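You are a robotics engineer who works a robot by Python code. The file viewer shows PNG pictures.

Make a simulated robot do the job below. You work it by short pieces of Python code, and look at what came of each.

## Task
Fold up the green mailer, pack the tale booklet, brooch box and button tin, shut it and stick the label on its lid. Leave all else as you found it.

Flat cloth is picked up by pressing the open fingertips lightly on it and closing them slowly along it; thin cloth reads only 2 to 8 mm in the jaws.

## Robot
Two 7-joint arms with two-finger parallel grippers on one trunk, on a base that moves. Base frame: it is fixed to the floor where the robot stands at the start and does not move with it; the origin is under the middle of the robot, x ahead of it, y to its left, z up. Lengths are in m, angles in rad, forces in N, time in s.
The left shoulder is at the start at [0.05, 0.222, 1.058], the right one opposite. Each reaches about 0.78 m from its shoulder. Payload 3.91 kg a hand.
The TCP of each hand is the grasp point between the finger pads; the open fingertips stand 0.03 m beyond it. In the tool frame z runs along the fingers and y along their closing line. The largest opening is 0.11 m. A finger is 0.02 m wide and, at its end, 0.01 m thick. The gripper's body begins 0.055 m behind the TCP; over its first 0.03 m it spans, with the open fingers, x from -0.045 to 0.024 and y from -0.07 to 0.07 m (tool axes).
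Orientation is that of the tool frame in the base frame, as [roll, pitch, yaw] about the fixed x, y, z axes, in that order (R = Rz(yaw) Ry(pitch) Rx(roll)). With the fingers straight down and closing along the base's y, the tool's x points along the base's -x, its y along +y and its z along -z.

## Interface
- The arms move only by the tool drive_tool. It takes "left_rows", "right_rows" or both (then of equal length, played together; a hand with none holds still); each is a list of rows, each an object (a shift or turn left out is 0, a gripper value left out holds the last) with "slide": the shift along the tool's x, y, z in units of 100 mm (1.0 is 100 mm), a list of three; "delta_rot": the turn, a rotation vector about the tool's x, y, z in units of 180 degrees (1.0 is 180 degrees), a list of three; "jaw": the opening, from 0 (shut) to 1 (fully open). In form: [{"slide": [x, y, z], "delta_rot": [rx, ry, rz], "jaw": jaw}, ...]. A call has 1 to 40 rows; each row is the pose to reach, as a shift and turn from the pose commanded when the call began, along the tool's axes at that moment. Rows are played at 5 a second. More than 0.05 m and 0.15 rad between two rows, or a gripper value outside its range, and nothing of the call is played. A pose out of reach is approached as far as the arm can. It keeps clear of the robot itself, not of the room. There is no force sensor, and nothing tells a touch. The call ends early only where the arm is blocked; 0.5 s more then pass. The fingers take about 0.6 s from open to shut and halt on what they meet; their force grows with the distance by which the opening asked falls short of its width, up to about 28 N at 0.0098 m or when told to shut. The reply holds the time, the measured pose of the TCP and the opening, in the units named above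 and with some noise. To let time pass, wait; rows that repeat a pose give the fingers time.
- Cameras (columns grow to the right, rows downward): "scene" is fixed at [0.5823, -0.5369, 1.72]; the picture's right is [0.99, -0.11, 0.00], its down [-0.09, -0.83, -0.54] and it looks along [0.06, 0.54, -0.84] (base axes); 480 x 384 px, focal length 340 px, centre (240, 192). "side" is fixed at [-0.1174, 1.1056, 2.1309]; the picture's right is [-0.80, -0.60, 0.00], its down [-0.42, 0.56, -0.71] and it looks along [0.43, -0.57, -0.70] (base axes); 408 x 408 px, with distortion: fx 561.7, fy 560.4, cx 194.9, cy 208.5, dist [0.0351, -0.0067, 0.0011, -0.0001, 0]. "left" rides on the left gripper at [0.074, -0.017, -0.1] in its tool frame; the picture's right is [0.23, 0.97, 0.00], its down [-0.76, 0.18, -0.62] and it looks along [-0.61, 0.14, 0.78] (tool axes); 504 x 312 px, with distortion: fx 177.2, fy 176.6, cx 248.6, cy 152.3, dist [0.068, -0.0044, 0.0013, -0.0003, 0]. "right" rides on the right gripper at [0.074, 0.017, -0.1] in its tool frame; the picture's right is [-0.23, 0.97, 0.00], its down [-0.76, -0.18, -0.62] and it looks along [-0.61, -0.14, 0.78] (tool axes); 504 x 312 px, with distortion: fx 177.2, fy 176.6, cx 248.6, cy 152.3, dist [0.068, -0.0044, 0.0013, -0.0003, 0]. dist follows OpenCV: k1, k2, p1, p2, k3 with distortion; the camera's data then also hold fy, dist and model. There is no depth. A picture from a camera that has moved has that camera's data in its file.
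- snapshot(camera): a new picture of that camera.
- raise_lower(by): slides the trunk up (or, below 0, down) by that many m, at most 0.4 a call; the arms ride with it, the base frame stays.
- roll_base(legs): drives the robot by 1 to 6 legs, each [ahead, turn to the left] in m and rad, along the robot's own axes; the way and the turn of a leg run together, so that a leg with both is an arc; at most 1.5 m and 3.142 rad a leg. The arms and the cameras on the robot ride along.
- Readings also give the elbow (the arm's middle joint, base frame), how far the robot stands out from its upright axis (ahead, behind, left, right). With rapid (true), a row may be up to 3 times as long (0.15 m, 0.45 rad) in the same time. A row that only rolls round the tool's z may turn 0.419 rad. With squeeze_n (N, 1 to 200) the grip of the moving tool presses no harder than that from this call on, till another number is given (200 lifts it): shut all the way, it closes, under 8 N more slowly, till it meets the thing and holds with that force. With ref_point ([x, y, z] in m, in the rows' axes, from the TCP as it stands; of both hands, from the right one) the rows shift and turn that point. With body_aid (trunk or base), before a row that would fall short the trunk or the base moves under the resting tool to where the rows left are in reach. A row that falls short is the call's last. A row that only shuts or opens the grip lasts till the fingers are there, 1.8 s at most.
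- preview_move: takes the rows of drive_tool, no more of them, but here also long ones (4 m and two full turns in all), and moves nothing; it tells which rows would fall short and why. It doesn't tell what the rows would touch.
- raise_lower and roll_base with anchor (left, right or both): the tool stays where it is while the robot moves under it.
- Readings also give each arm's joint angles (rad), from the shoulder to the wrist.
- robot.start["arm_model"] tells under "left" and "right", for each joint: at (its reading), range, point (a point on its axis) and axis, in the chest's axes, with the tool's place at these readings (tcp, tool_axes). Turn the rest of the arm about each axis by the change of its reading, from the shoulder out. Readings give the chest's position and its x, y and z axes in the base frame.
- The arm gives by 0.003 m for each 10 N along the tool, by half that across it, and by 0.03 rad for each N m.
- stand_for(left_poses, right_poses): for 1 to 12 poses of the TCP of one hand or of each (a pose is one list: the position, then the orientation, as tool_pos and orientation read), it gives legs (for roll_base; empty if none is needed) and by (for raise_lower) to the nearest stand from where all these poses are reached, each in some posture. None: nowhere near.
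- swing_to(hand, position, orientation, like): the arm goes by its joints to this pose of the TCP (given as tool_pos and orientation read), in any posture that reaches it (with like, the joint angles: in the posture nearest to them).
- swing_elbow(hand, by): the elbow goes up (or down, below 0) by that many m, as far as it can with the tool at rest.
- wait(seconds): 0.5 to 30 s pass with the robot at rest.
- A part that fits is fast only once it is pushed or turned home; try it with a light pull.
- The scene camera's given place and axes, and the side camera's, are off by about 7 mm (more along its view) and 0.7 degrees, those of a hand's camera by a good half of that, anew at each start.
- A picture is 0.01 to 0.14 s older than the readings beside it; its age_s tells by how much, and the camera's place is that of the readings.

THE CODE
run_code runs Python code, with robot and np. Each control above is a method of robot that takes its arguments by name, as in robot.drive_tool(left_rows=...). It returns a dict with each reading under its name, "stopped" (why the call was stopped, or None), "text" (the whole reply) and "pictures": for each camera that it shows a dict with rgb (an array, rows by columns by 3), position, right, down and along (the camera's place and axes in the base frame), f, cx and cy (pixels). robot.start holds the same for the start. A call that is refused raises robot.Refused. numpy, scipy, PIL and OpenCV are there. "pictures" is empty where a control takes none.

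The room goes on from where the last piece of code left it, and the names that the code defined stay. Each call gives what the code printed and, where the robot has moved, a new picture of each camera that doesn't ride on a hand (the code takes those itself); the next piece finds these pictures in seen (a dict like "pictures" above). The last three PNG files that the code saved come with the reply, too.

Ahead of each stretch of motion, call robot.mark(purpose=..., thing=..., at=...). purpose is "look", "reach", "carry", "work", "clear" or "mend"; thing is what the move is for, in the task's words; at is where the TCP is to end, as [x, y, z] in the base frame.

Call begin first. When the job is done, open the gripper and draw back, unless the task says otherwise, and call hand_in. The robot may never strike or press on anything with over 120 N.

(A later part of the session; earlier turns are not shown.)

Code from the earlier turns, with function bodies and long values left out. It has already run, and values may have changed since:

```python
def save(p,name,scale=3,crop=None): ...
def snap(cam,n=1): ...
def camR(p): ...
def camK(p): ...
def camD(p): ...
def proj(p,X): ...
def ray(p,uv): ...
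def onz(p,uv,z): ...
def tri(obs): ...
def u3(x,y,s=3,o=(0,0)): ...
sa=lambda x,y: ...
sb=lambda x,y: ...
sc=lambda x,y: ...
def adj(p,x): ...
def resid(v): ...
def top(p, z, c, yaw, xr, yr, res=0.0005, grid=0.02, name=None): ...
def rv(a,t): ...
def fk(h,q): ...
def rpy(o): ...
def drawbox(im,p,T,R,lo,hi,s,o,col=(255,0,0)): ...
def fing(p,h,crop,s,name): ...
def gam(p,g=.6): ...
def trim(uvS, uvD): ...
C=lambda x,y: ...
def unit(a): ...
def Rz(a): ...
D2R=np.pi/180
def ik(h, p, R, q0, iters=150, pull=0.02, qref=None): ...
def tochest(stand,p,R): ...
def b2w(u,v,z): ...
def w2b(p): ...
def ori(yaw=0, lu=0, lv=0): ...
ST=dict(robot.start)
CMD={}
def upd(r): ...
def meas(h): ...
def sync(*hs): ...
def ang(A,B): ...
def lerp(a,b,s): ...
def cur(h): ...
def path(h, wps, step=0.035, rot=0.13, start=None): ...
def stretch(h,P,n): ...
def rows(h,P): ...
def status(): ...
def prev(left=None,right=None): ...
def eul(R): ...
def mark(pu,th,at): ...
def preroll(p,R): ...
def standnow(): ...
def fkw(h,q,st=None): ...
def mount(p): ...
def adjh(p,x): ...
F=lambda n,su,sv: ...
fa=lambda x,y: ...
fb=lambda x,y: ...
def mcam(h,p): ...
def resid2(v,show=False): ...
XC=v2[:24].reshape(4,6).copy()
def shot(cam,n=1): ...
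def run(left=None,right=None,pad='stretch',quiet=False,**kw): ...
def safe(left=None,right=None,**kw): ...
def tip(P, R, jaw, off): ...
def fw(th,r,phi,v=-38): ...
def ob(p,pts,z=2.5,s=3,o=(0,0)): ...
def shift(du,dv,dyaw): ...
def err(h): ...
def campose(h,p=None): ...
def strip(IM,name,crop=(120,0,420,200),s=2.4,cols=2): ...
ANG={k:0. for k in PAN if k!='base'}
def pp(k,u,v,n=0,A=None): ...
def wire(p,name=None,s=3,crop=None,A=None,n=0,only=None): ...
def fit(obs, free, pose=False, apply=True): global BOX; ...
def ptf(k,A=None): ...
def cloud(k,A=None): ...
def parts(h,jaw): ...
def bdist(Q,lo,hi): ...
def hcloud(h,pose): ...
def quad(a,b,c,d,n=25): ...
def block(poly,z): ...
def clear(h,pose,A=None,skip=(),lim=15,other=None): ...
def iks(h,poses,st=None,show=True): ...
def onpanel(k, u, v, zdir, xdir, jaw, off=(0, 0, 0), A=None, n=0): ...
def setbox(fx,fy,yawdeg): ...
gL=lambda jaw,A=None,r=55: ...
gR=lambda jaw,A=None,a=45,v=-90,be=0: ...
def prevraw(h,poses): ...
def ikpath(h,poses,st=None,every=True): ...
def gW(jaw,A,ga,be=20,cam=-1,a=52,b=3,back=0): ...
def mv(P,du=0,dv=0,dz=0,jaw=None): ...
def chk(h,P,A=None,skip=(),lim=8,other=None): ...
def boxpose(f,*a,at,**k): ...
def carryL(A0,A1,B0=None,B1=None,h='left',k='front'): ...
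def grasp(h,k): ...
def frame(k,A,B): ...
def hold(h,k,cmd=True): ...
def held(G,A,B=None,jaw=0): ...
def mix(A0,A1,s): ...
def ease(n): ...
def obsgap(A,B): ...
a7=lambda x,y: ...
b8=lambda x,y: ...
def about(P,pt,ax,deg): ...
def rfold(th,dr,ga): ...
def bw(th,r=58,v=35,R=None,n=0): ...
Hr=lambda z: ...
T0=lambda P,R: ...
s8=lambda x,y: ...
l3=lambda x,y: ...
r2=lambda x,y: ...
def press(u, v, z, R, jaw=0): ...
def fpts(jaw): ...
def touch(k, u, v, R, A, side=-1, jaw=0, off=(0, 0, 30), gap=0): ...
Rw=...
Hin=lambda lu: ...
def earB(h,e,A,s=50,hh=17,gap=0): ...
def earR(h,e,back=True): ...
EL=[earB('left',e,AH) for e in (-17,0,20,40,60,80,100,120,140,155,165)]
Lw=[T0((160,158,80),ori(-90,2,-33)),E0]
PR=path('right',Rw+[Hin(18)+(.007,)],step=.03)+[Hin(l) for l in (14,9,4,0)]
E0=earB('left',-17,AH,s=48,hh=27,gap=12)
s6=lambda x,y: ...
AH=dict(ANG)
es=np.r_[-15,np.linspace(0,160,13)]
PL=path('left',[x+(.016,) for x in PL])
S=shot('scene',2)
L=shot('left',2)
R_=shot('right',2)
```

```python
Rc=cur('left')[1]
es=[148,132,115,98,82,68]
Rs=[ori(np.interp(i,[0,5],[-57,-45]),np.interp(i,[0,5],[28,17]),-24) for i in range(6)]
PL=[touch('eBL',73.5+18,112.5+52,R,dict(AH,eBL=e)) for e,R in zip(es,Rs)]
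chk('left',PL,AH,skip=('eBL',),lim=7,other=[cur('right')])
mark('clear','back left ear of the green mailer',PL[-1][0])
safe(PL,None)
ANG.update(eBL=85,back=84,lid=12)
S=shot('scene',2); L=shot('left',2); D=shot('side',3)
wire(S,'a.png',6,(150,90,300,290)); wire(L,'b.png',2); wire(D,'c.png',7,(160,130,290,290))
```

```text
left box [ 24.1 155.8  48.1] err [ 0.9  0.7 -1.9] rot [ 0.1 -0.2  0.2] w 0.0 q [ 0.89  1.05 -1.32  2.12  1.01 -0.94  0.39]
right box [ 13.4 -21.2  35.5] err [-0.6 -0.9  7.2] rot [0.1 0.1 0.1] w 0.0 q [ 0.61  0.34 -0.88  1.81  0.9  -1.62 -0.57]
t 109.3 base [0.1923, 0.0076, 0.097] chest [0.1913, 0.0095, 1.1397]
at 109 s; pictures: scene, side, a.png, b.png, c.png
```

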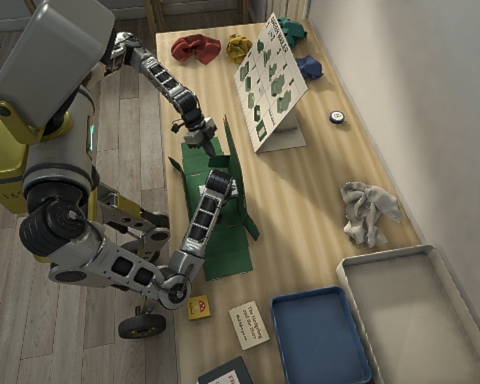

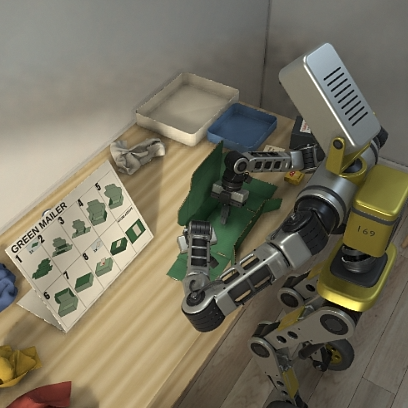

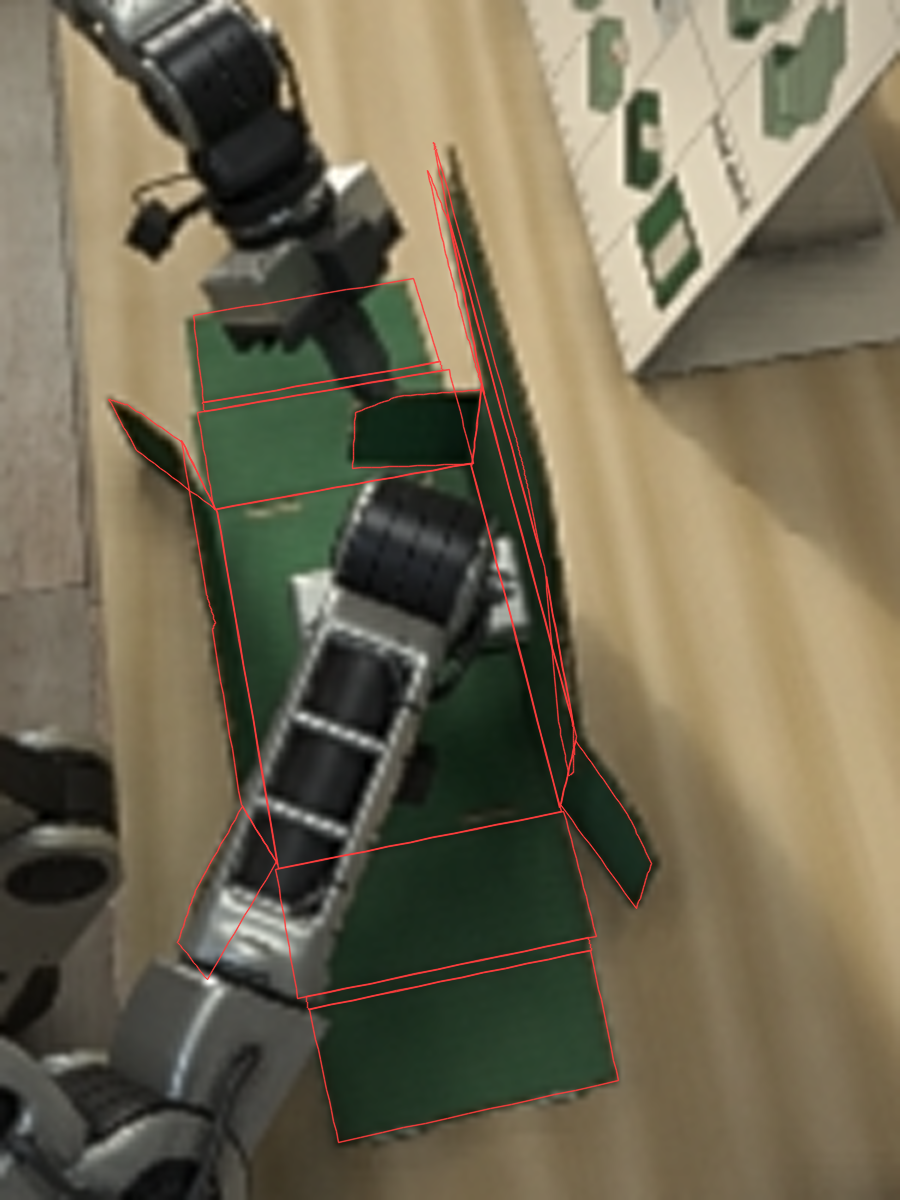

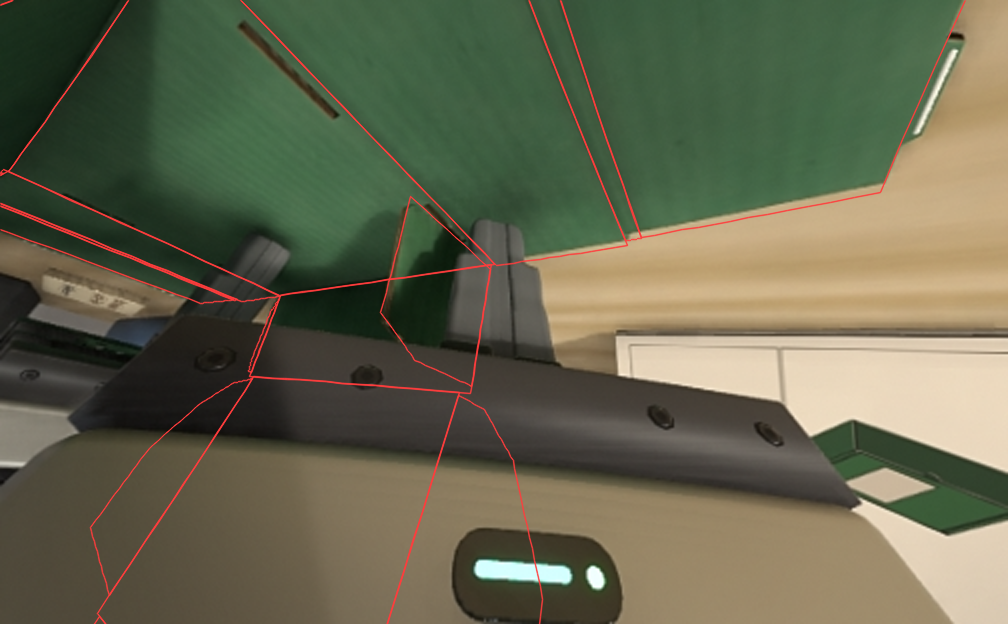

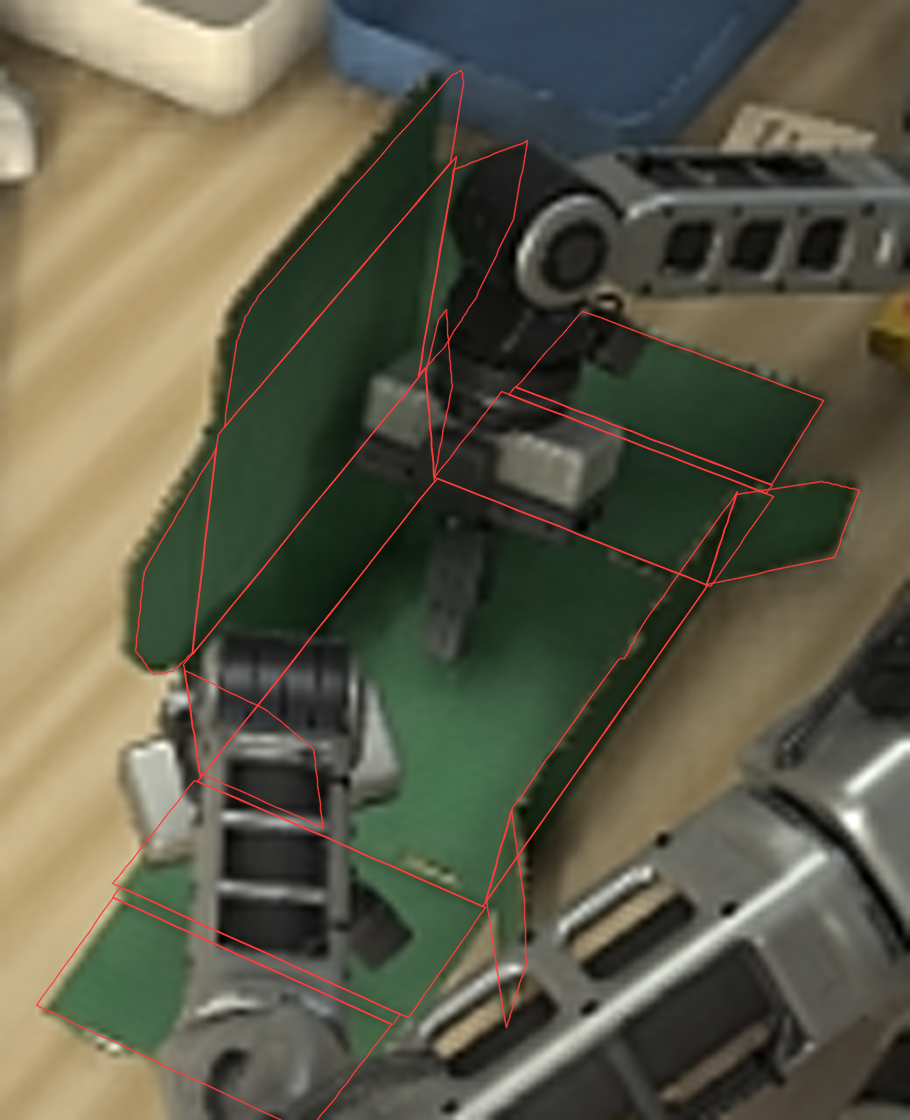

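```python
ANG.update(eBL=86,back=83.5,lid=9.5)
def earF(h,e,A,s=50,hh=16,gap=0,R=None):
    k='eFL' if h=='left' else 'eFR'; sg=1 if h=='left' else -1
    if R is None: R=ori(sg*np.interp(e,[-35,60],[-20,0]),np.interp(e,[-35,60,160],[-10,-3,-8]),-sg*np.interp(e,[-35,60,160],[14,18,18]))
    return touch(k,-73.5-hh,sg*(112.5+s),R,dict(A,**{k:e}),gap=gap)
AF=dict(ANG,front=84)
es=[-35,-10,15,40,65,90,115,140,162]
EF=[earF('left',e,AF,hh=np.interp(e,[-35,30],[22,15])) for e in es]
for e,x in zip(es,EF): print(e,np.round(w2b(x[0]+x[1][:,2]*.03)),clear('left',x,dict(AF,eFL=e),skip=('eFL',),lim=14,other=cur('right')))
F0=earF('left',-35,ANG,hh=24,gap=11)
Lw=[T0((-30,160,62),ori(-35,6,-20)),T0((-95,150,86),ori(-25,-6,-16)),mv(F0,4,8,50),F0]
PL=path('left',Lw,step=.03)
for i,x in enumerate(PL): print(i,np.round(w2b(x[0]+x[1][:,2]*.03)),clear('left',x,ANG,lim=14))
q=ikpath('left',Lw+EF[::2])
```

```text
-35 [-134.  133.   17.] ['table 14']
-10 [-111.  157.   17.] ['table 13']
15 [-80. 166.  18.] ['f+/sideL 13']
40 [-55. 161.  18.] ['f+/sideL 14']
65 [-36. 146.  21.] []
90 [-25. 122.  22.] []
115 [-25. 102.  22.] []
140 [-33.  82.  21.] []
162 [-49.  69.  19.] ['f+/base 14']
0 [  6. 150.  40.] []
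1 [-20. 157.  56.] []
2 [-48. 157.  69.] []
3 [-78. 153.  80.] []
4 [-107.  146.   81.] []
5 [-133.  136.   69.] []
6 [-142.  130.   45.] []
7 [-145.  126.   15.] ['g+/eFL 10', 'table 12']
left [-33. 170.  90.] [ 0.97  1.14 -1.27  2.28  1.28 -1.18  0.52] err 0.000 elbow [0.31 0.51 1.06]
left [-92. 158. 115.] [ 1.06  1.1  -1.29  2.38  1.47 -1.38  0.8 ] err 0.000 elbow [0.33 0.5  1.07]
left [-135.  141.   94.] [ 1.04  1.03 -1.4   2.45  1.39 -1.38  1.02] err 0.000 elbow [0.34 0.49 1.06]
left [-139.  133.   44.] [ 0.95  0.98 -1.51  2.38  1.22 -1.3   1.01] err 0.000 elbow [0.34 0.49 1.03]
left [-129.  140.   46.] [ 0.96  1.   -1.49  2.35  1.26 -1.29  0.96] err 0.000 elbow [0.34 0.49 1.04]
left [-77. 174.  46.] [ 0.97  1.1  -1.42  2.23  1.35 -1.22  0.92] err 0.000 elbow [0.32 0.5  1.06]
left [-34. 155.  49.] [ 1.    1.   -1.38  2.11  1.35 -1.22  1.07] err 0.000 elbow [0.35 0.49 1.05]
left [-22. 112.  50.] [ 1.04  0.83 -1.4   2.02  1.37 -1.27  1.13] err 0.000 elbow [0.38 0.46 1.03]
left [-45.  78.  47.] [ 1.04  0.74 -1.44  2.04  1.35 -1.28  1.24] err 0.000 elbow [0.4  0.44 1.02]
at 109 s; pictures: none, as the robot has not moved
```

```python
es=np.linspace(-33,163,15)
SW=[earF('left',e,AF,hh=np.interp(e,[-35,30],[22,15])) for e in es]
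PL=path('left',Lw[:3]+[F0+(.022,)]+[x+(.015,) for x in SW],step=.03)
print(len(PL))
mark('work','front left ear of the green mailer',PL[-1][0])
safe(PL,None)
L1=shot('left',1)
PL=[earF('left',e,AF,s=52,hh=17) for e in (150,133,116,99,83,68)]
mark('clear','front left ear of the green mailer',PL[-1][0])
safe(PL,None)
ANG.update(eFL=85)
S=shot('scene',2); L=shot('left',2); D=shot('side',3)
wire(S,'a.png',6,(150,90,300,290)); wire(L,'b.png',2); wire(L1,'c.png',2,A=dict(ANG,eFL=160))
```

```text
23
left box [-45.6  77.1  47.6] err [-0.2 -0.1  0.2] rot [ 0.1 -0.2  0.4] w 0.0 q [ 0.96  0.73 -1.35  2.04  1.31 -1.34  1.24]
right box [ 13.4 -21.2  35.5] err [-0.6 -0.9  7.2] rot [0.1 0.1 0.1] w 0.0 q [ 0.6   0.34 -0.88  1.8   0.9  -1.62 -0.57]
t 114.2 base [0.1924, 0.0076, 0.097] chest [0.1914, 0.0097, 1.1401]
left box [-30.4 153.   51. ] err [-0.  -0.2 -0.4] rot [ 0.1 -0.   0.2] w 0.0 q [ 0.92  0.98 -1.29  2.1   1.34 -1.27  1.06]
right box [ 13.4 -21.2  35.5] err [-0.6 -0.9  7.2] rot [0.1 0.1 0.1] w 0.0 q [ 0.6   0.34 -0.88  1.8   0.9  -1.62 -0.57]
t 115.9 base [0.1924, 0.0076, 0.097] chest [0.1914, 0.0096, 1.1401]
at 116 s; pictures: scene, side, a.png, b.png, c.png
```

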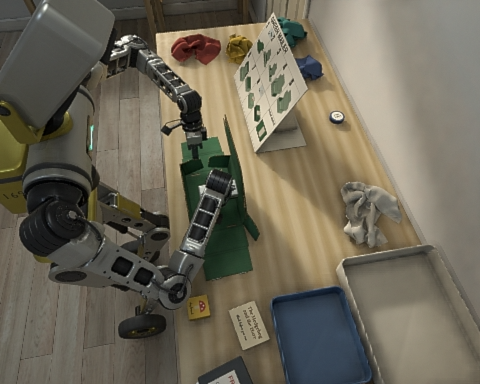

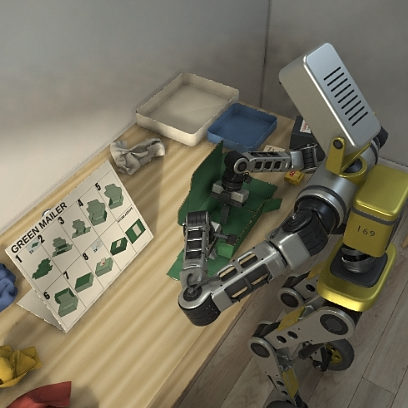

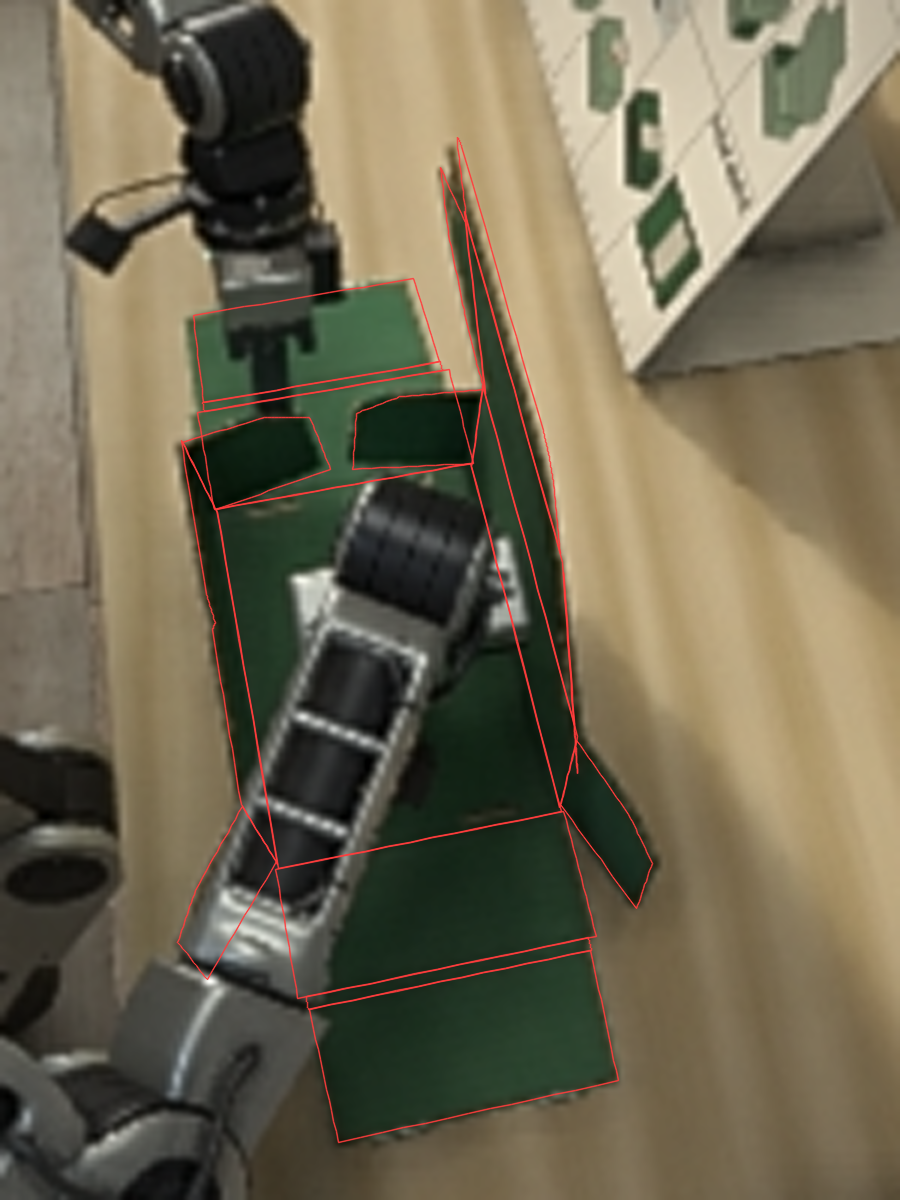

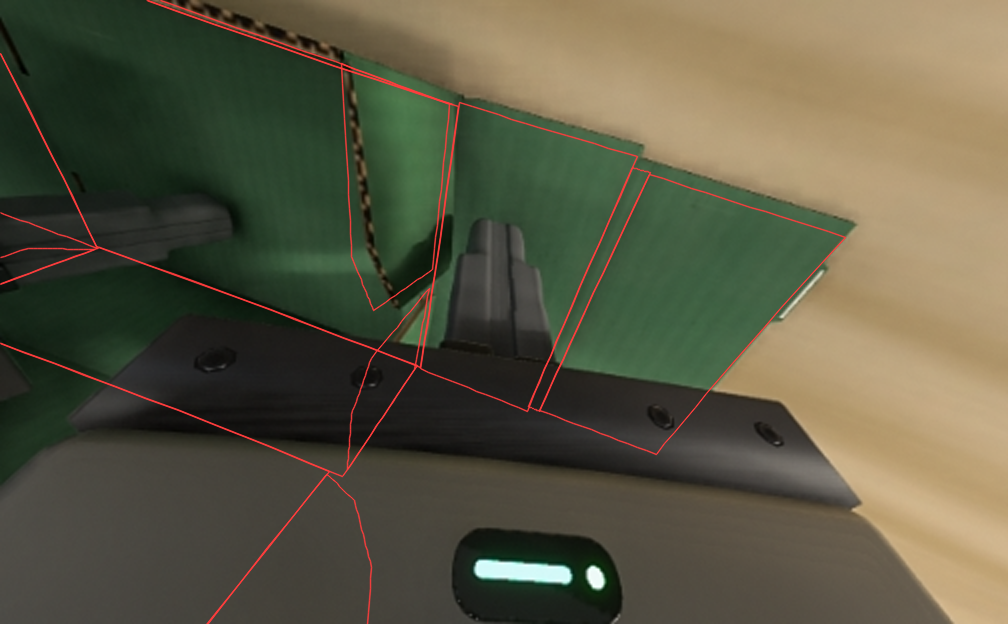

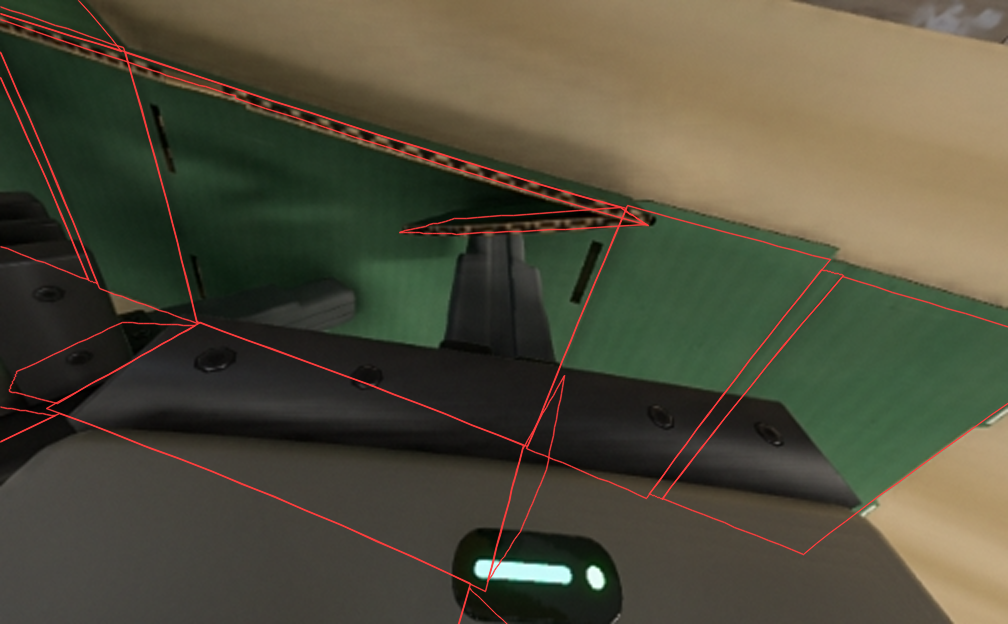

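```python
ANG.update(eFL=82,front=82.5)
JF=68/110
def pad(h,v,z,jaw=JF,lv=4,u=0,outer=True,lu=0):
    # pose with the pad's tip edge of the outer (or inner) finger at |v|, z
    sg=1 if h=='left' else -1
    return tip((u,sg*v,z),ori(0,lu,-sg*lv),jaw,(0,sg*jaw*55*(1 if outer else -1),30))
Lw=[pad('left',225,22,jaw=.35,lv=11,u=-14),pad('left',269,11)]
PL=path('left',Lw,step=.03)
print(len(PL)); chk('left',PL,ANG,skip=('sideL','stripL','inL'),lim=7)
mark('reach','left side flap of the green mailer',PL[-1][0])
safe(PL,None)
L=shot('left',4)
wire(L,'b.png',4,(150,20,370,190),n=1.5); save(L,'c.png',2)
```

```text
4
left box [ -2.4 236.4  40.3] err [-2.4 -0.7 -3. ] rot [ 0.3 -0.3  0.3] w 0.0683 q [ 0.96  1.06 -1.31  2.03  1.22 -1.4   0.96]
right box [ 13.4 -21.2  35.5] err [-0.6 -0.9  7.2] rot [0.1 0.1 0.1] w 0.0 q [ 0.6   0.34 -0.88  1.8   0.9  -1.62 -0.57]
t 117.3 base [0.1923, 0.0076, 0.097] chest [0.1914, 0.0096, 1.1401]
at 117 s; pictures: scene, side, b.png, c.png
```

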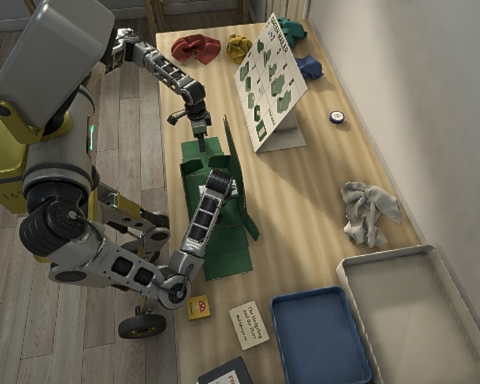

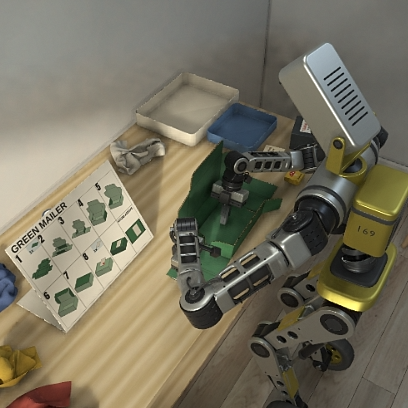

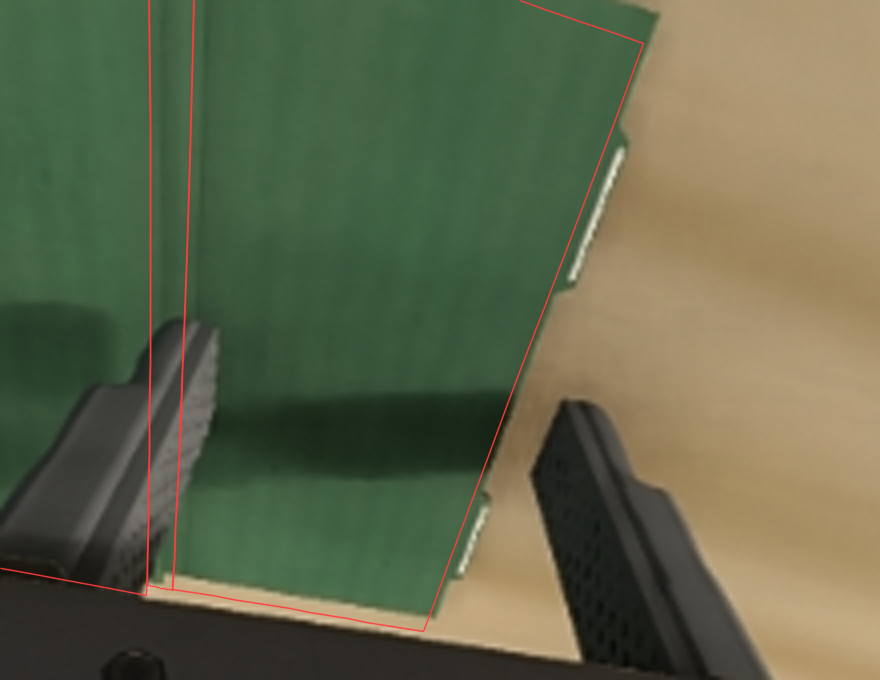

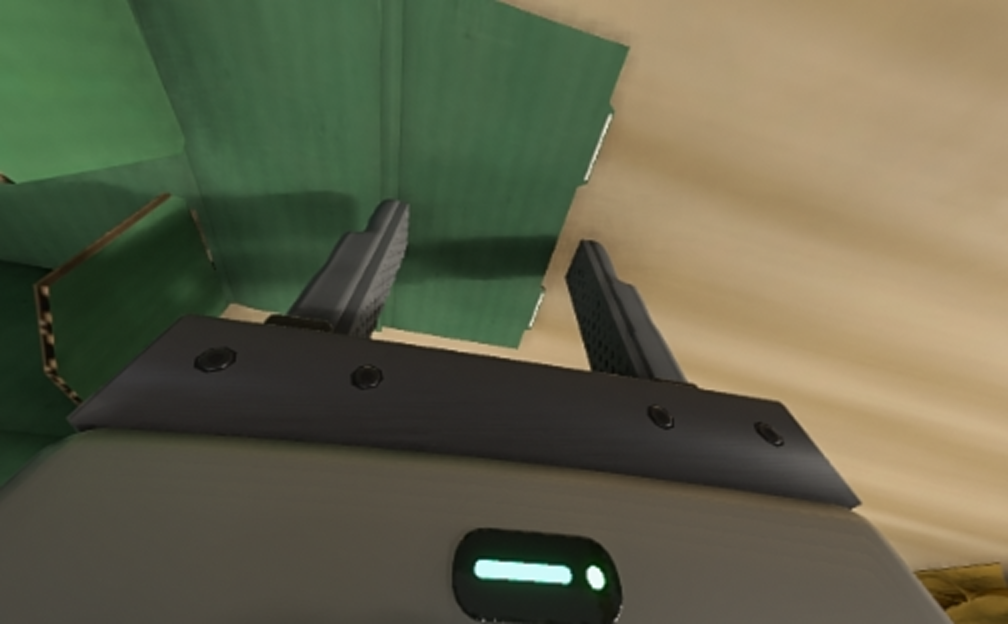

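```python
L=shot('left',4); status()
o=(150,20)
print(ob(L,[(659,14),(618,125),(552,294),(516,388),(483,480),(434,616),(628,142),(574,287),(490,494),(461,580),(205,100),(163,100),(196,300)],3,4,o))
p,R=meas('left'); w=ST['left_grip_width']/2
for x in (10,-10): print(np.round((proj(L,p+R@np.array([x/1000,w,.03]))[0]-o+.5)*4-.5),np.round((proj(L,p+R@np.array([x/1000,-w,.03]))[0]-o+.5)*4-.5))
wire(L,'b.png',4,(150,20,370,190),n=1.5)
```

```text
left box [ -2.4 236.4  40.3] err [-2.4 -0.7 -3. ] rot [ 0.3 -0.3  0.3] w 0.0683 q [ 0.96  1.06 -1.31  2.03  1.22 -1.4   0.96]
right box [ 13.4 -21.2  35.5] err [-0.6 -0.9  7.2] rot [0.1 0.1 0.1] w 0.0 q [ 0.6   0.34 -0.88  1.8   0.9  -1.62 -0.57]
t 117.3 base [0.1923, 0.0076, 0.097] chest [0.1914, 0.0096, 1.1401]
[[-71.4 261.8   3. ]
 [-57.  262.1   3. ]
 [-28.7 261.8   3. ]
 [ -8.5 261.7   3. ]
 [ 15.4 262.1   3. ]
 [ 61.1 262.6   3. ]
 [-55.1 264.7   3. ]
 [-30.9 265.3   3. ]
 [ 18.7 264.8   3. ]
 [ 46.6 265.9   3. ]
 [-44.6 195.2   3. ]
 [-42.9 188.5   3. ]
 [-10.5 195.1   3. ]]
[557. 390.] [211. 318.]
[524. 471.] [205. 411.]
at 117 s; pictures: b.png
```

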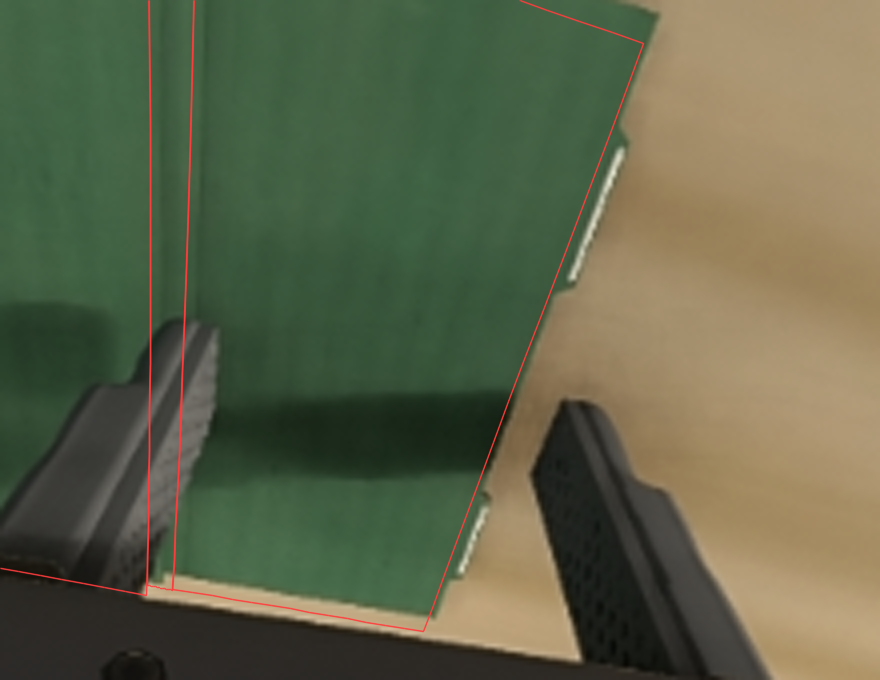

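```python
r=robot.snapshot(camera='left'); print([k for k in r]); print(r['text'][:600])
pc=r['pictures']['left']; p,R=meas('left')
print(w2b(pc['position']),w2b(p+R@np.array([.074,-.017,-.1])),w2b(CMD['left'][0]+CMD['left'][1]@np.array([.074,-.017,-.1])))
print(XC)
```

```text
['stopped', 'text', 'taken', 'pictures']
taken
[-75.5774 227.0449 140.5   ] [-76.974  225.5595 140.743 ] [-74.     227.1926 144.2409]
[[ 0.0017 -0.0005  0.0018 -0.005  -0.0022  0.0045]
 [ 0.0028  0.0001 -0.0011  0.009   0.0021 -0.0027]
 [-0.0045  0.0025  0.001  -0.0081  0.0003  0.005 ]
 [ 0.0039  0.0007  0.0012 -0.0046  0.0004 -0.0079]]
at 117 s; pictures: none, as the robot has not moved
```

```python
l4=lambda x,y:u3(x,y,4,(150,20))
ANG.update(sideL=0,stripL=0,inL=0)
S=shot('scene',4)
shift(-1.5,0.5,0.6)
print(ob(L,[(659,14),(516,388),(434,616),(205,100),(163,100)],3,4,(150,20)))
VE=261.6
def arcp(h,be,r,**k): return pad(h,115+r*np.cos(be*D2R),r*np.sin(be*D2R)-.3,**k)
PL=[pad('left',268,6),pad('left',267,1.5),pad('left',265,-.3)]
mark('work','left side flap of the green mailer',arcp('left',40,141.5)[0])
safe(PL,None,squeeze_n=200)
```

```text
[[-67.1 262.    3. ]
 [ -4.3 261.3   3. ]
 [ 65.4 261.4   3. ]
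 [-41.1 195.2   3. ]
 [-39.4 188.4   3. ]]
left box [ -1.1 234.6  32.7] err [-1.1  1.5  0.7] rot [1.  0.1 0.2] w 0.0686 q [ 0.97  1.05 -1.35  2.02  1.2  -1.38  1.  ]
right box [ 14.6 -21.8  35.5] err [-0.6 -0.9  7.2] rot [0.1 0.1 0.1] w 0.0 q [ 0.6   0.34 -0.88  1.8   0.9  -1.61 -0.57]
t 118.3 base [0.1923, 0.0077, 0.097] chest [0.1903, 0.0087, 1.1401]
at 118 s; pictures: scene, side
```

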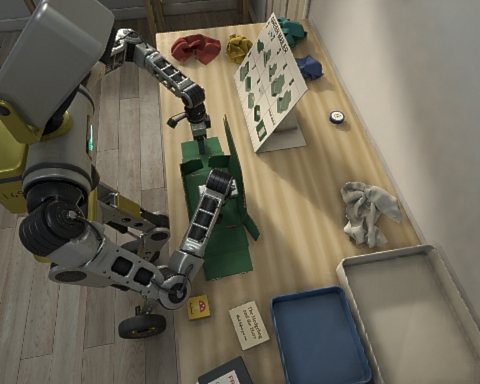

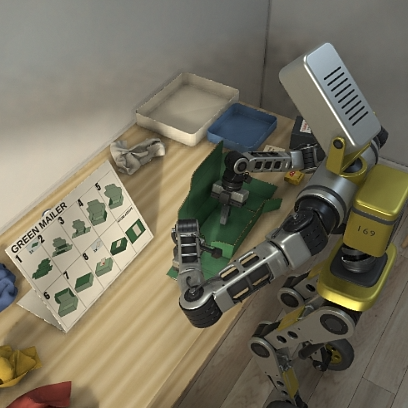

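```python
PL=[pad('left',261,-.2),pad('left',257.5,0),pad('left',256.3,.3)]+[arcp('left',b,141.3) for b in (1.2,3,6,10,15,21,28,34,39)]
safe(PL,None)
L=shot('left',2); S=shot('scene',2)
wire(L,'b.png',2,A=dict(ANG,sideL=27,stripL=12,inL=12)); save(S,'a.png',6,(150,90,300,250))
```

```text
left box [ -0.9 191.9 122. ] err [-0.9 -1.1  1.1] rot [0.2 0.1 0.3] w 0.0682 q [ 1.12  0.97 -1.24  2.13  1.37 -1.61  1.14]
right box [ 14.7 -21.8  35.5] err [-0.5 -0.9  7.2] rot [0.1 0.1 0.1] w 0.0 q [ 0.6   0.34 -0.88  1.8   0.9  -1.62 -0.57]
t 121.2 base [0.1923, 0.0076, 0.097] chest [0.1905, 0.0087, 1.1399]
at 121 s; pictures: scene, side, b.png, a.png
```

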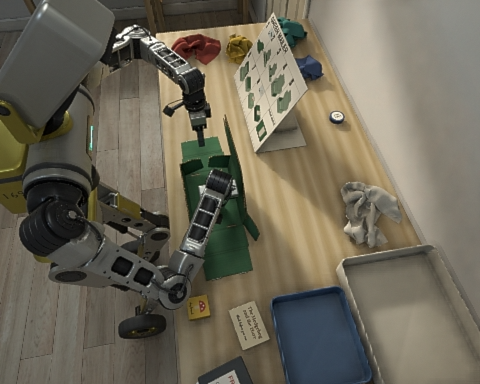

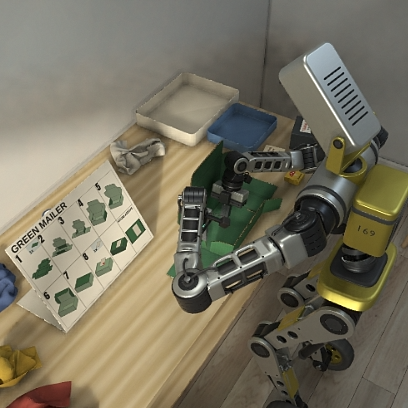

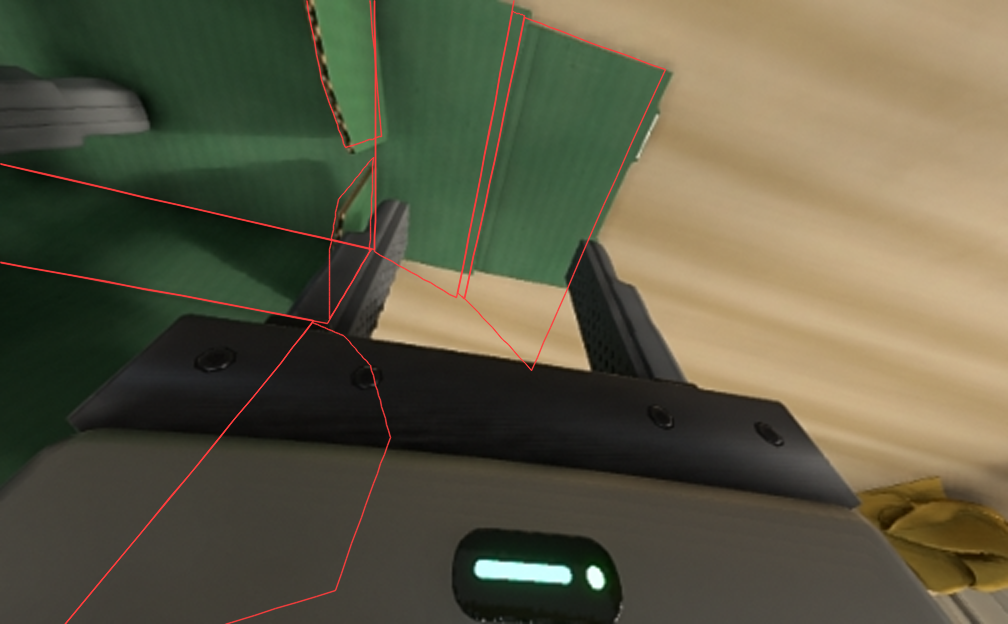

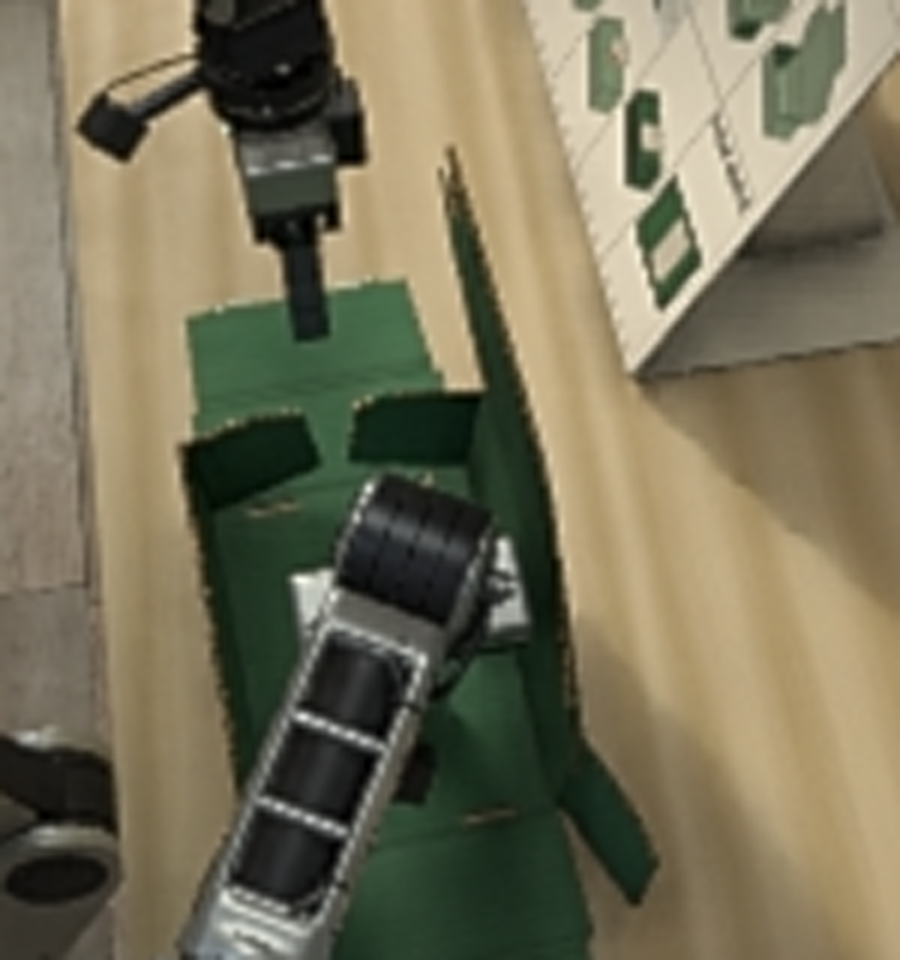

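```python
L=shot('left',5); S=shot('scene',5); D=shot('side',5)
wire(L,'b.png',5,(150,0,360,170),n=1.5); wire(S,'a.png',12,(172,125,240,185),n=1.5); wire(D,'c.png',12,(160,235,225,300),n=1.5)
```

```text
at 121 s; pictures: b.png, a.png, c.png
```

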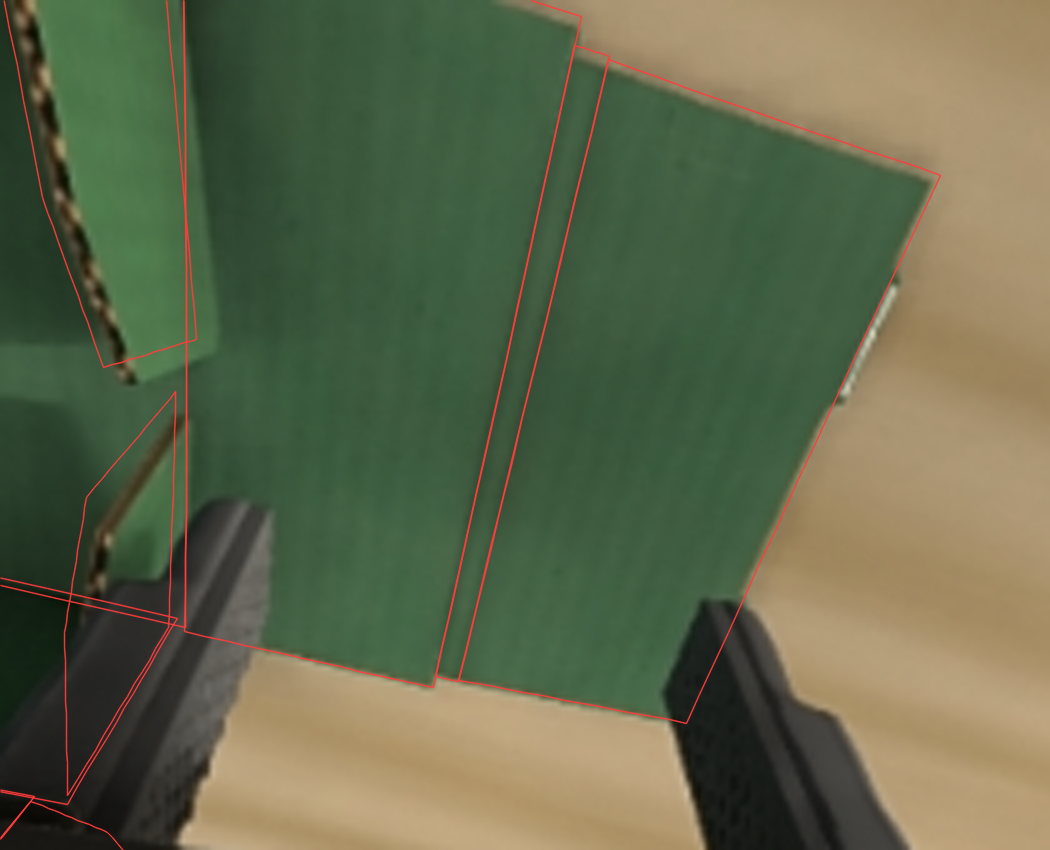

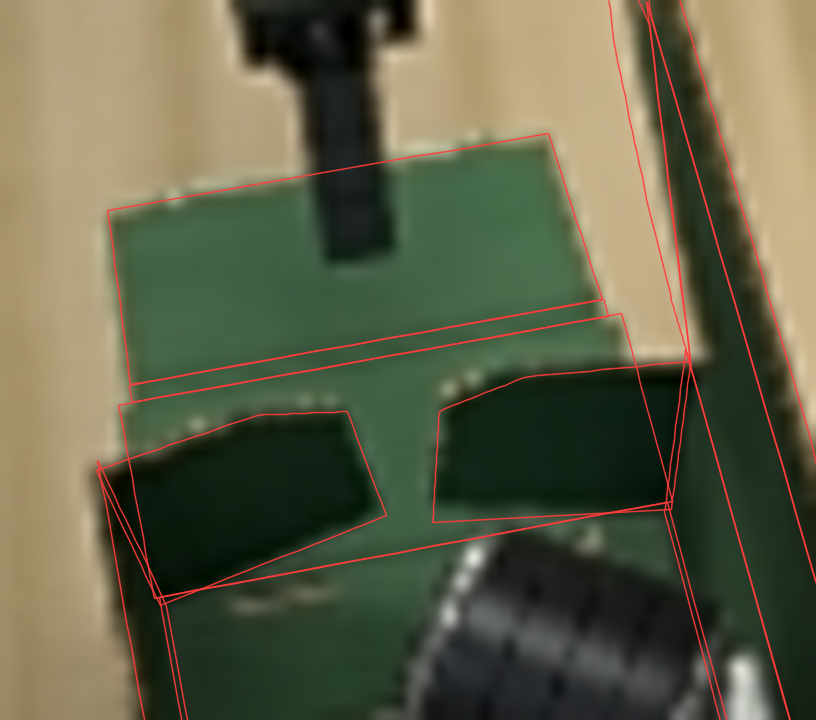

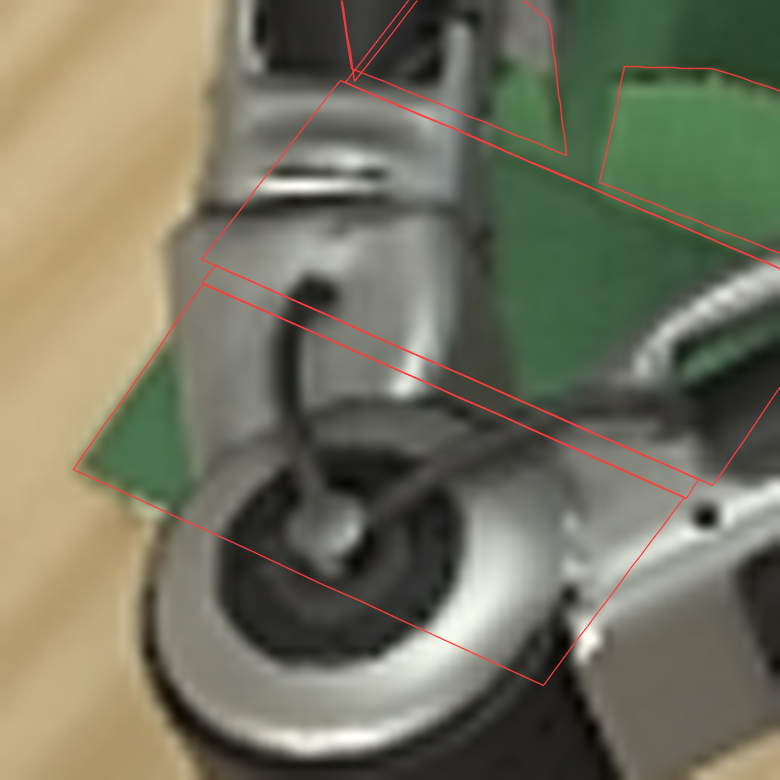

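```python
def arc2(h,ph,r,**k): return pad(h,189.7+r*np.cos(ph*D2R),r*np.sin(ph*D2R)-.8,**k)
K=dict(lv=4.5)
PL=path('left',[pad('left',262,32,**K),pad('left',267.5,9,**K)],step=.03)+[pad('left',267,2,**K),pad('left',265,-.9,**K),pad('left',260,-.9,**K),pad('left',255.5,-.9,**K)]
mark('mend','left side flap of the green mailer',PL[-1][0])
safe(PL,None,quiet=True)
IM=[shot('left')]; print(err('left'),ST['left_grip_width'],err('right'))
```

```text
(array([-0.3,  3.1,  1. ]), array([ 1.43, -0.05,  0.42])) 0.0699 (array([-0.5, -0.8,  7.2]), array([0.06, 0.19, 0.13]))
at 123 s; pictures: scene, side
```

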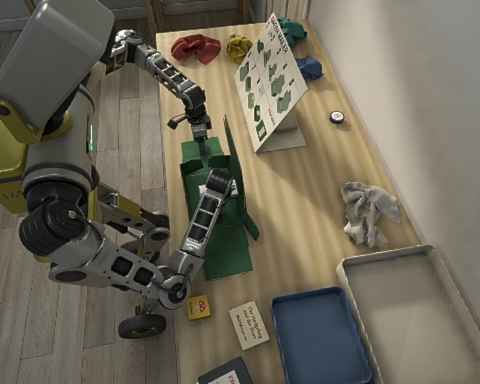

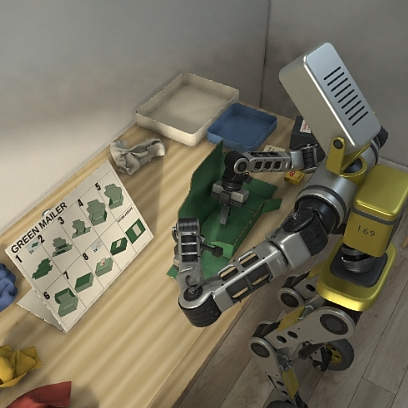

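```python
L=shot('left',4); wire(L,'b.png',4,(150,20,370,190),n=1.5); save(L,'c.png',10,(255,85,335,165))
```

```text
at 123 s; pictures: b.png, c.png
```

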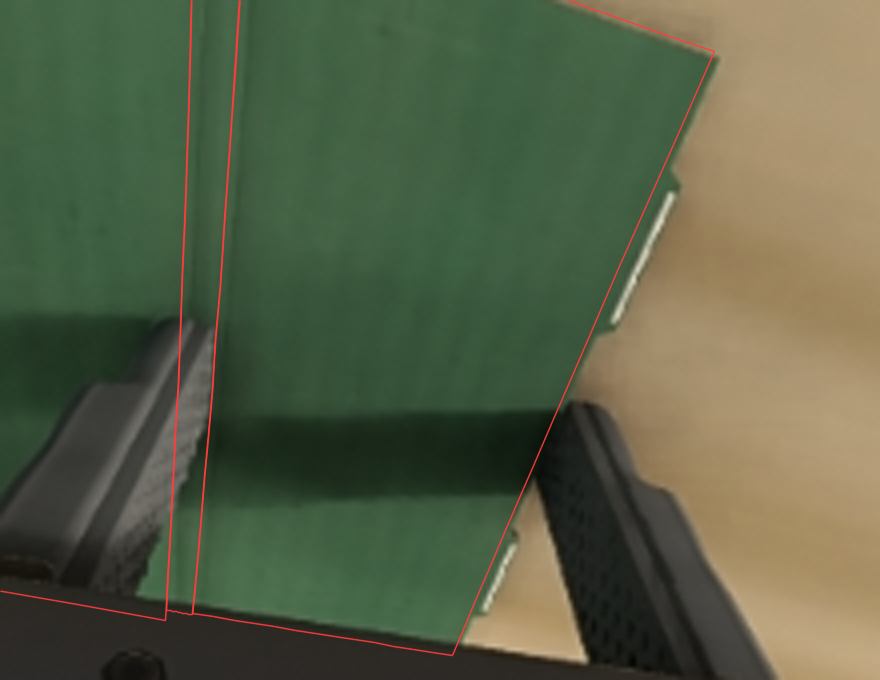

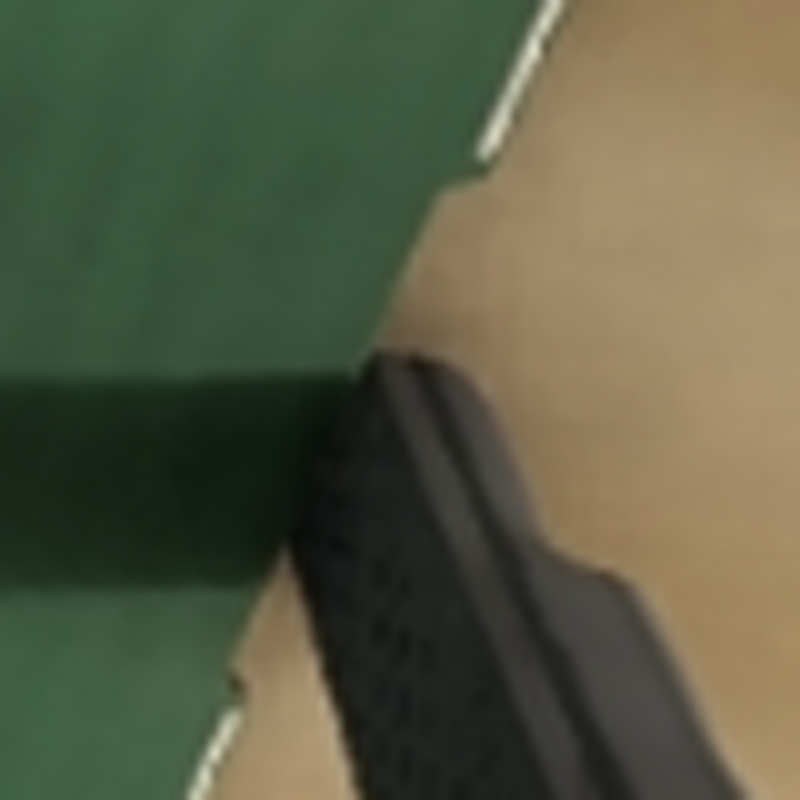

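```python
IM=[]
mark('work','left side flap of the green mailer',arc2('left',55,64,**K)[0])
for seg in [[(0,64.3),(2,64),(4.5,64),(8,64)],[(13,64),(19,64),(26,64)],[(34,64),(43,64),(52,64)]]:
    run([arc2('left',a,r,**K) for a,r in seg],None,quiet=True); e=err('left'); print(seg[-1],e,ST['left_grip_width'],err('right')[0]); IM.append(shot('left'))
    if ST['left_grip_width']<.0687 and e[1][0]<.55: break
strip(IM,'a.png',crop=(120,0,380,200),s=2.6)
```

```text
(8, 64) (array([-0.5,  4.3, -1.3]), array([1.31, 0.18, 0.53])) 0.0702 [-0.2 -1.4  7.2]
(26, 64) (array([-0.5,  5.4, -0.8]), array([1.54, 0.18, 0.47])) 0.0704 [-0.1 -1.7  6.7]
(52, 64) (array([-1.5,  1.2,  0.7]), array([ 1.09, -0.06,  0.19])) 0.0694 [-0.1 -1.8  6.7]
at 126 s; pictures: scene, side, a.png
```

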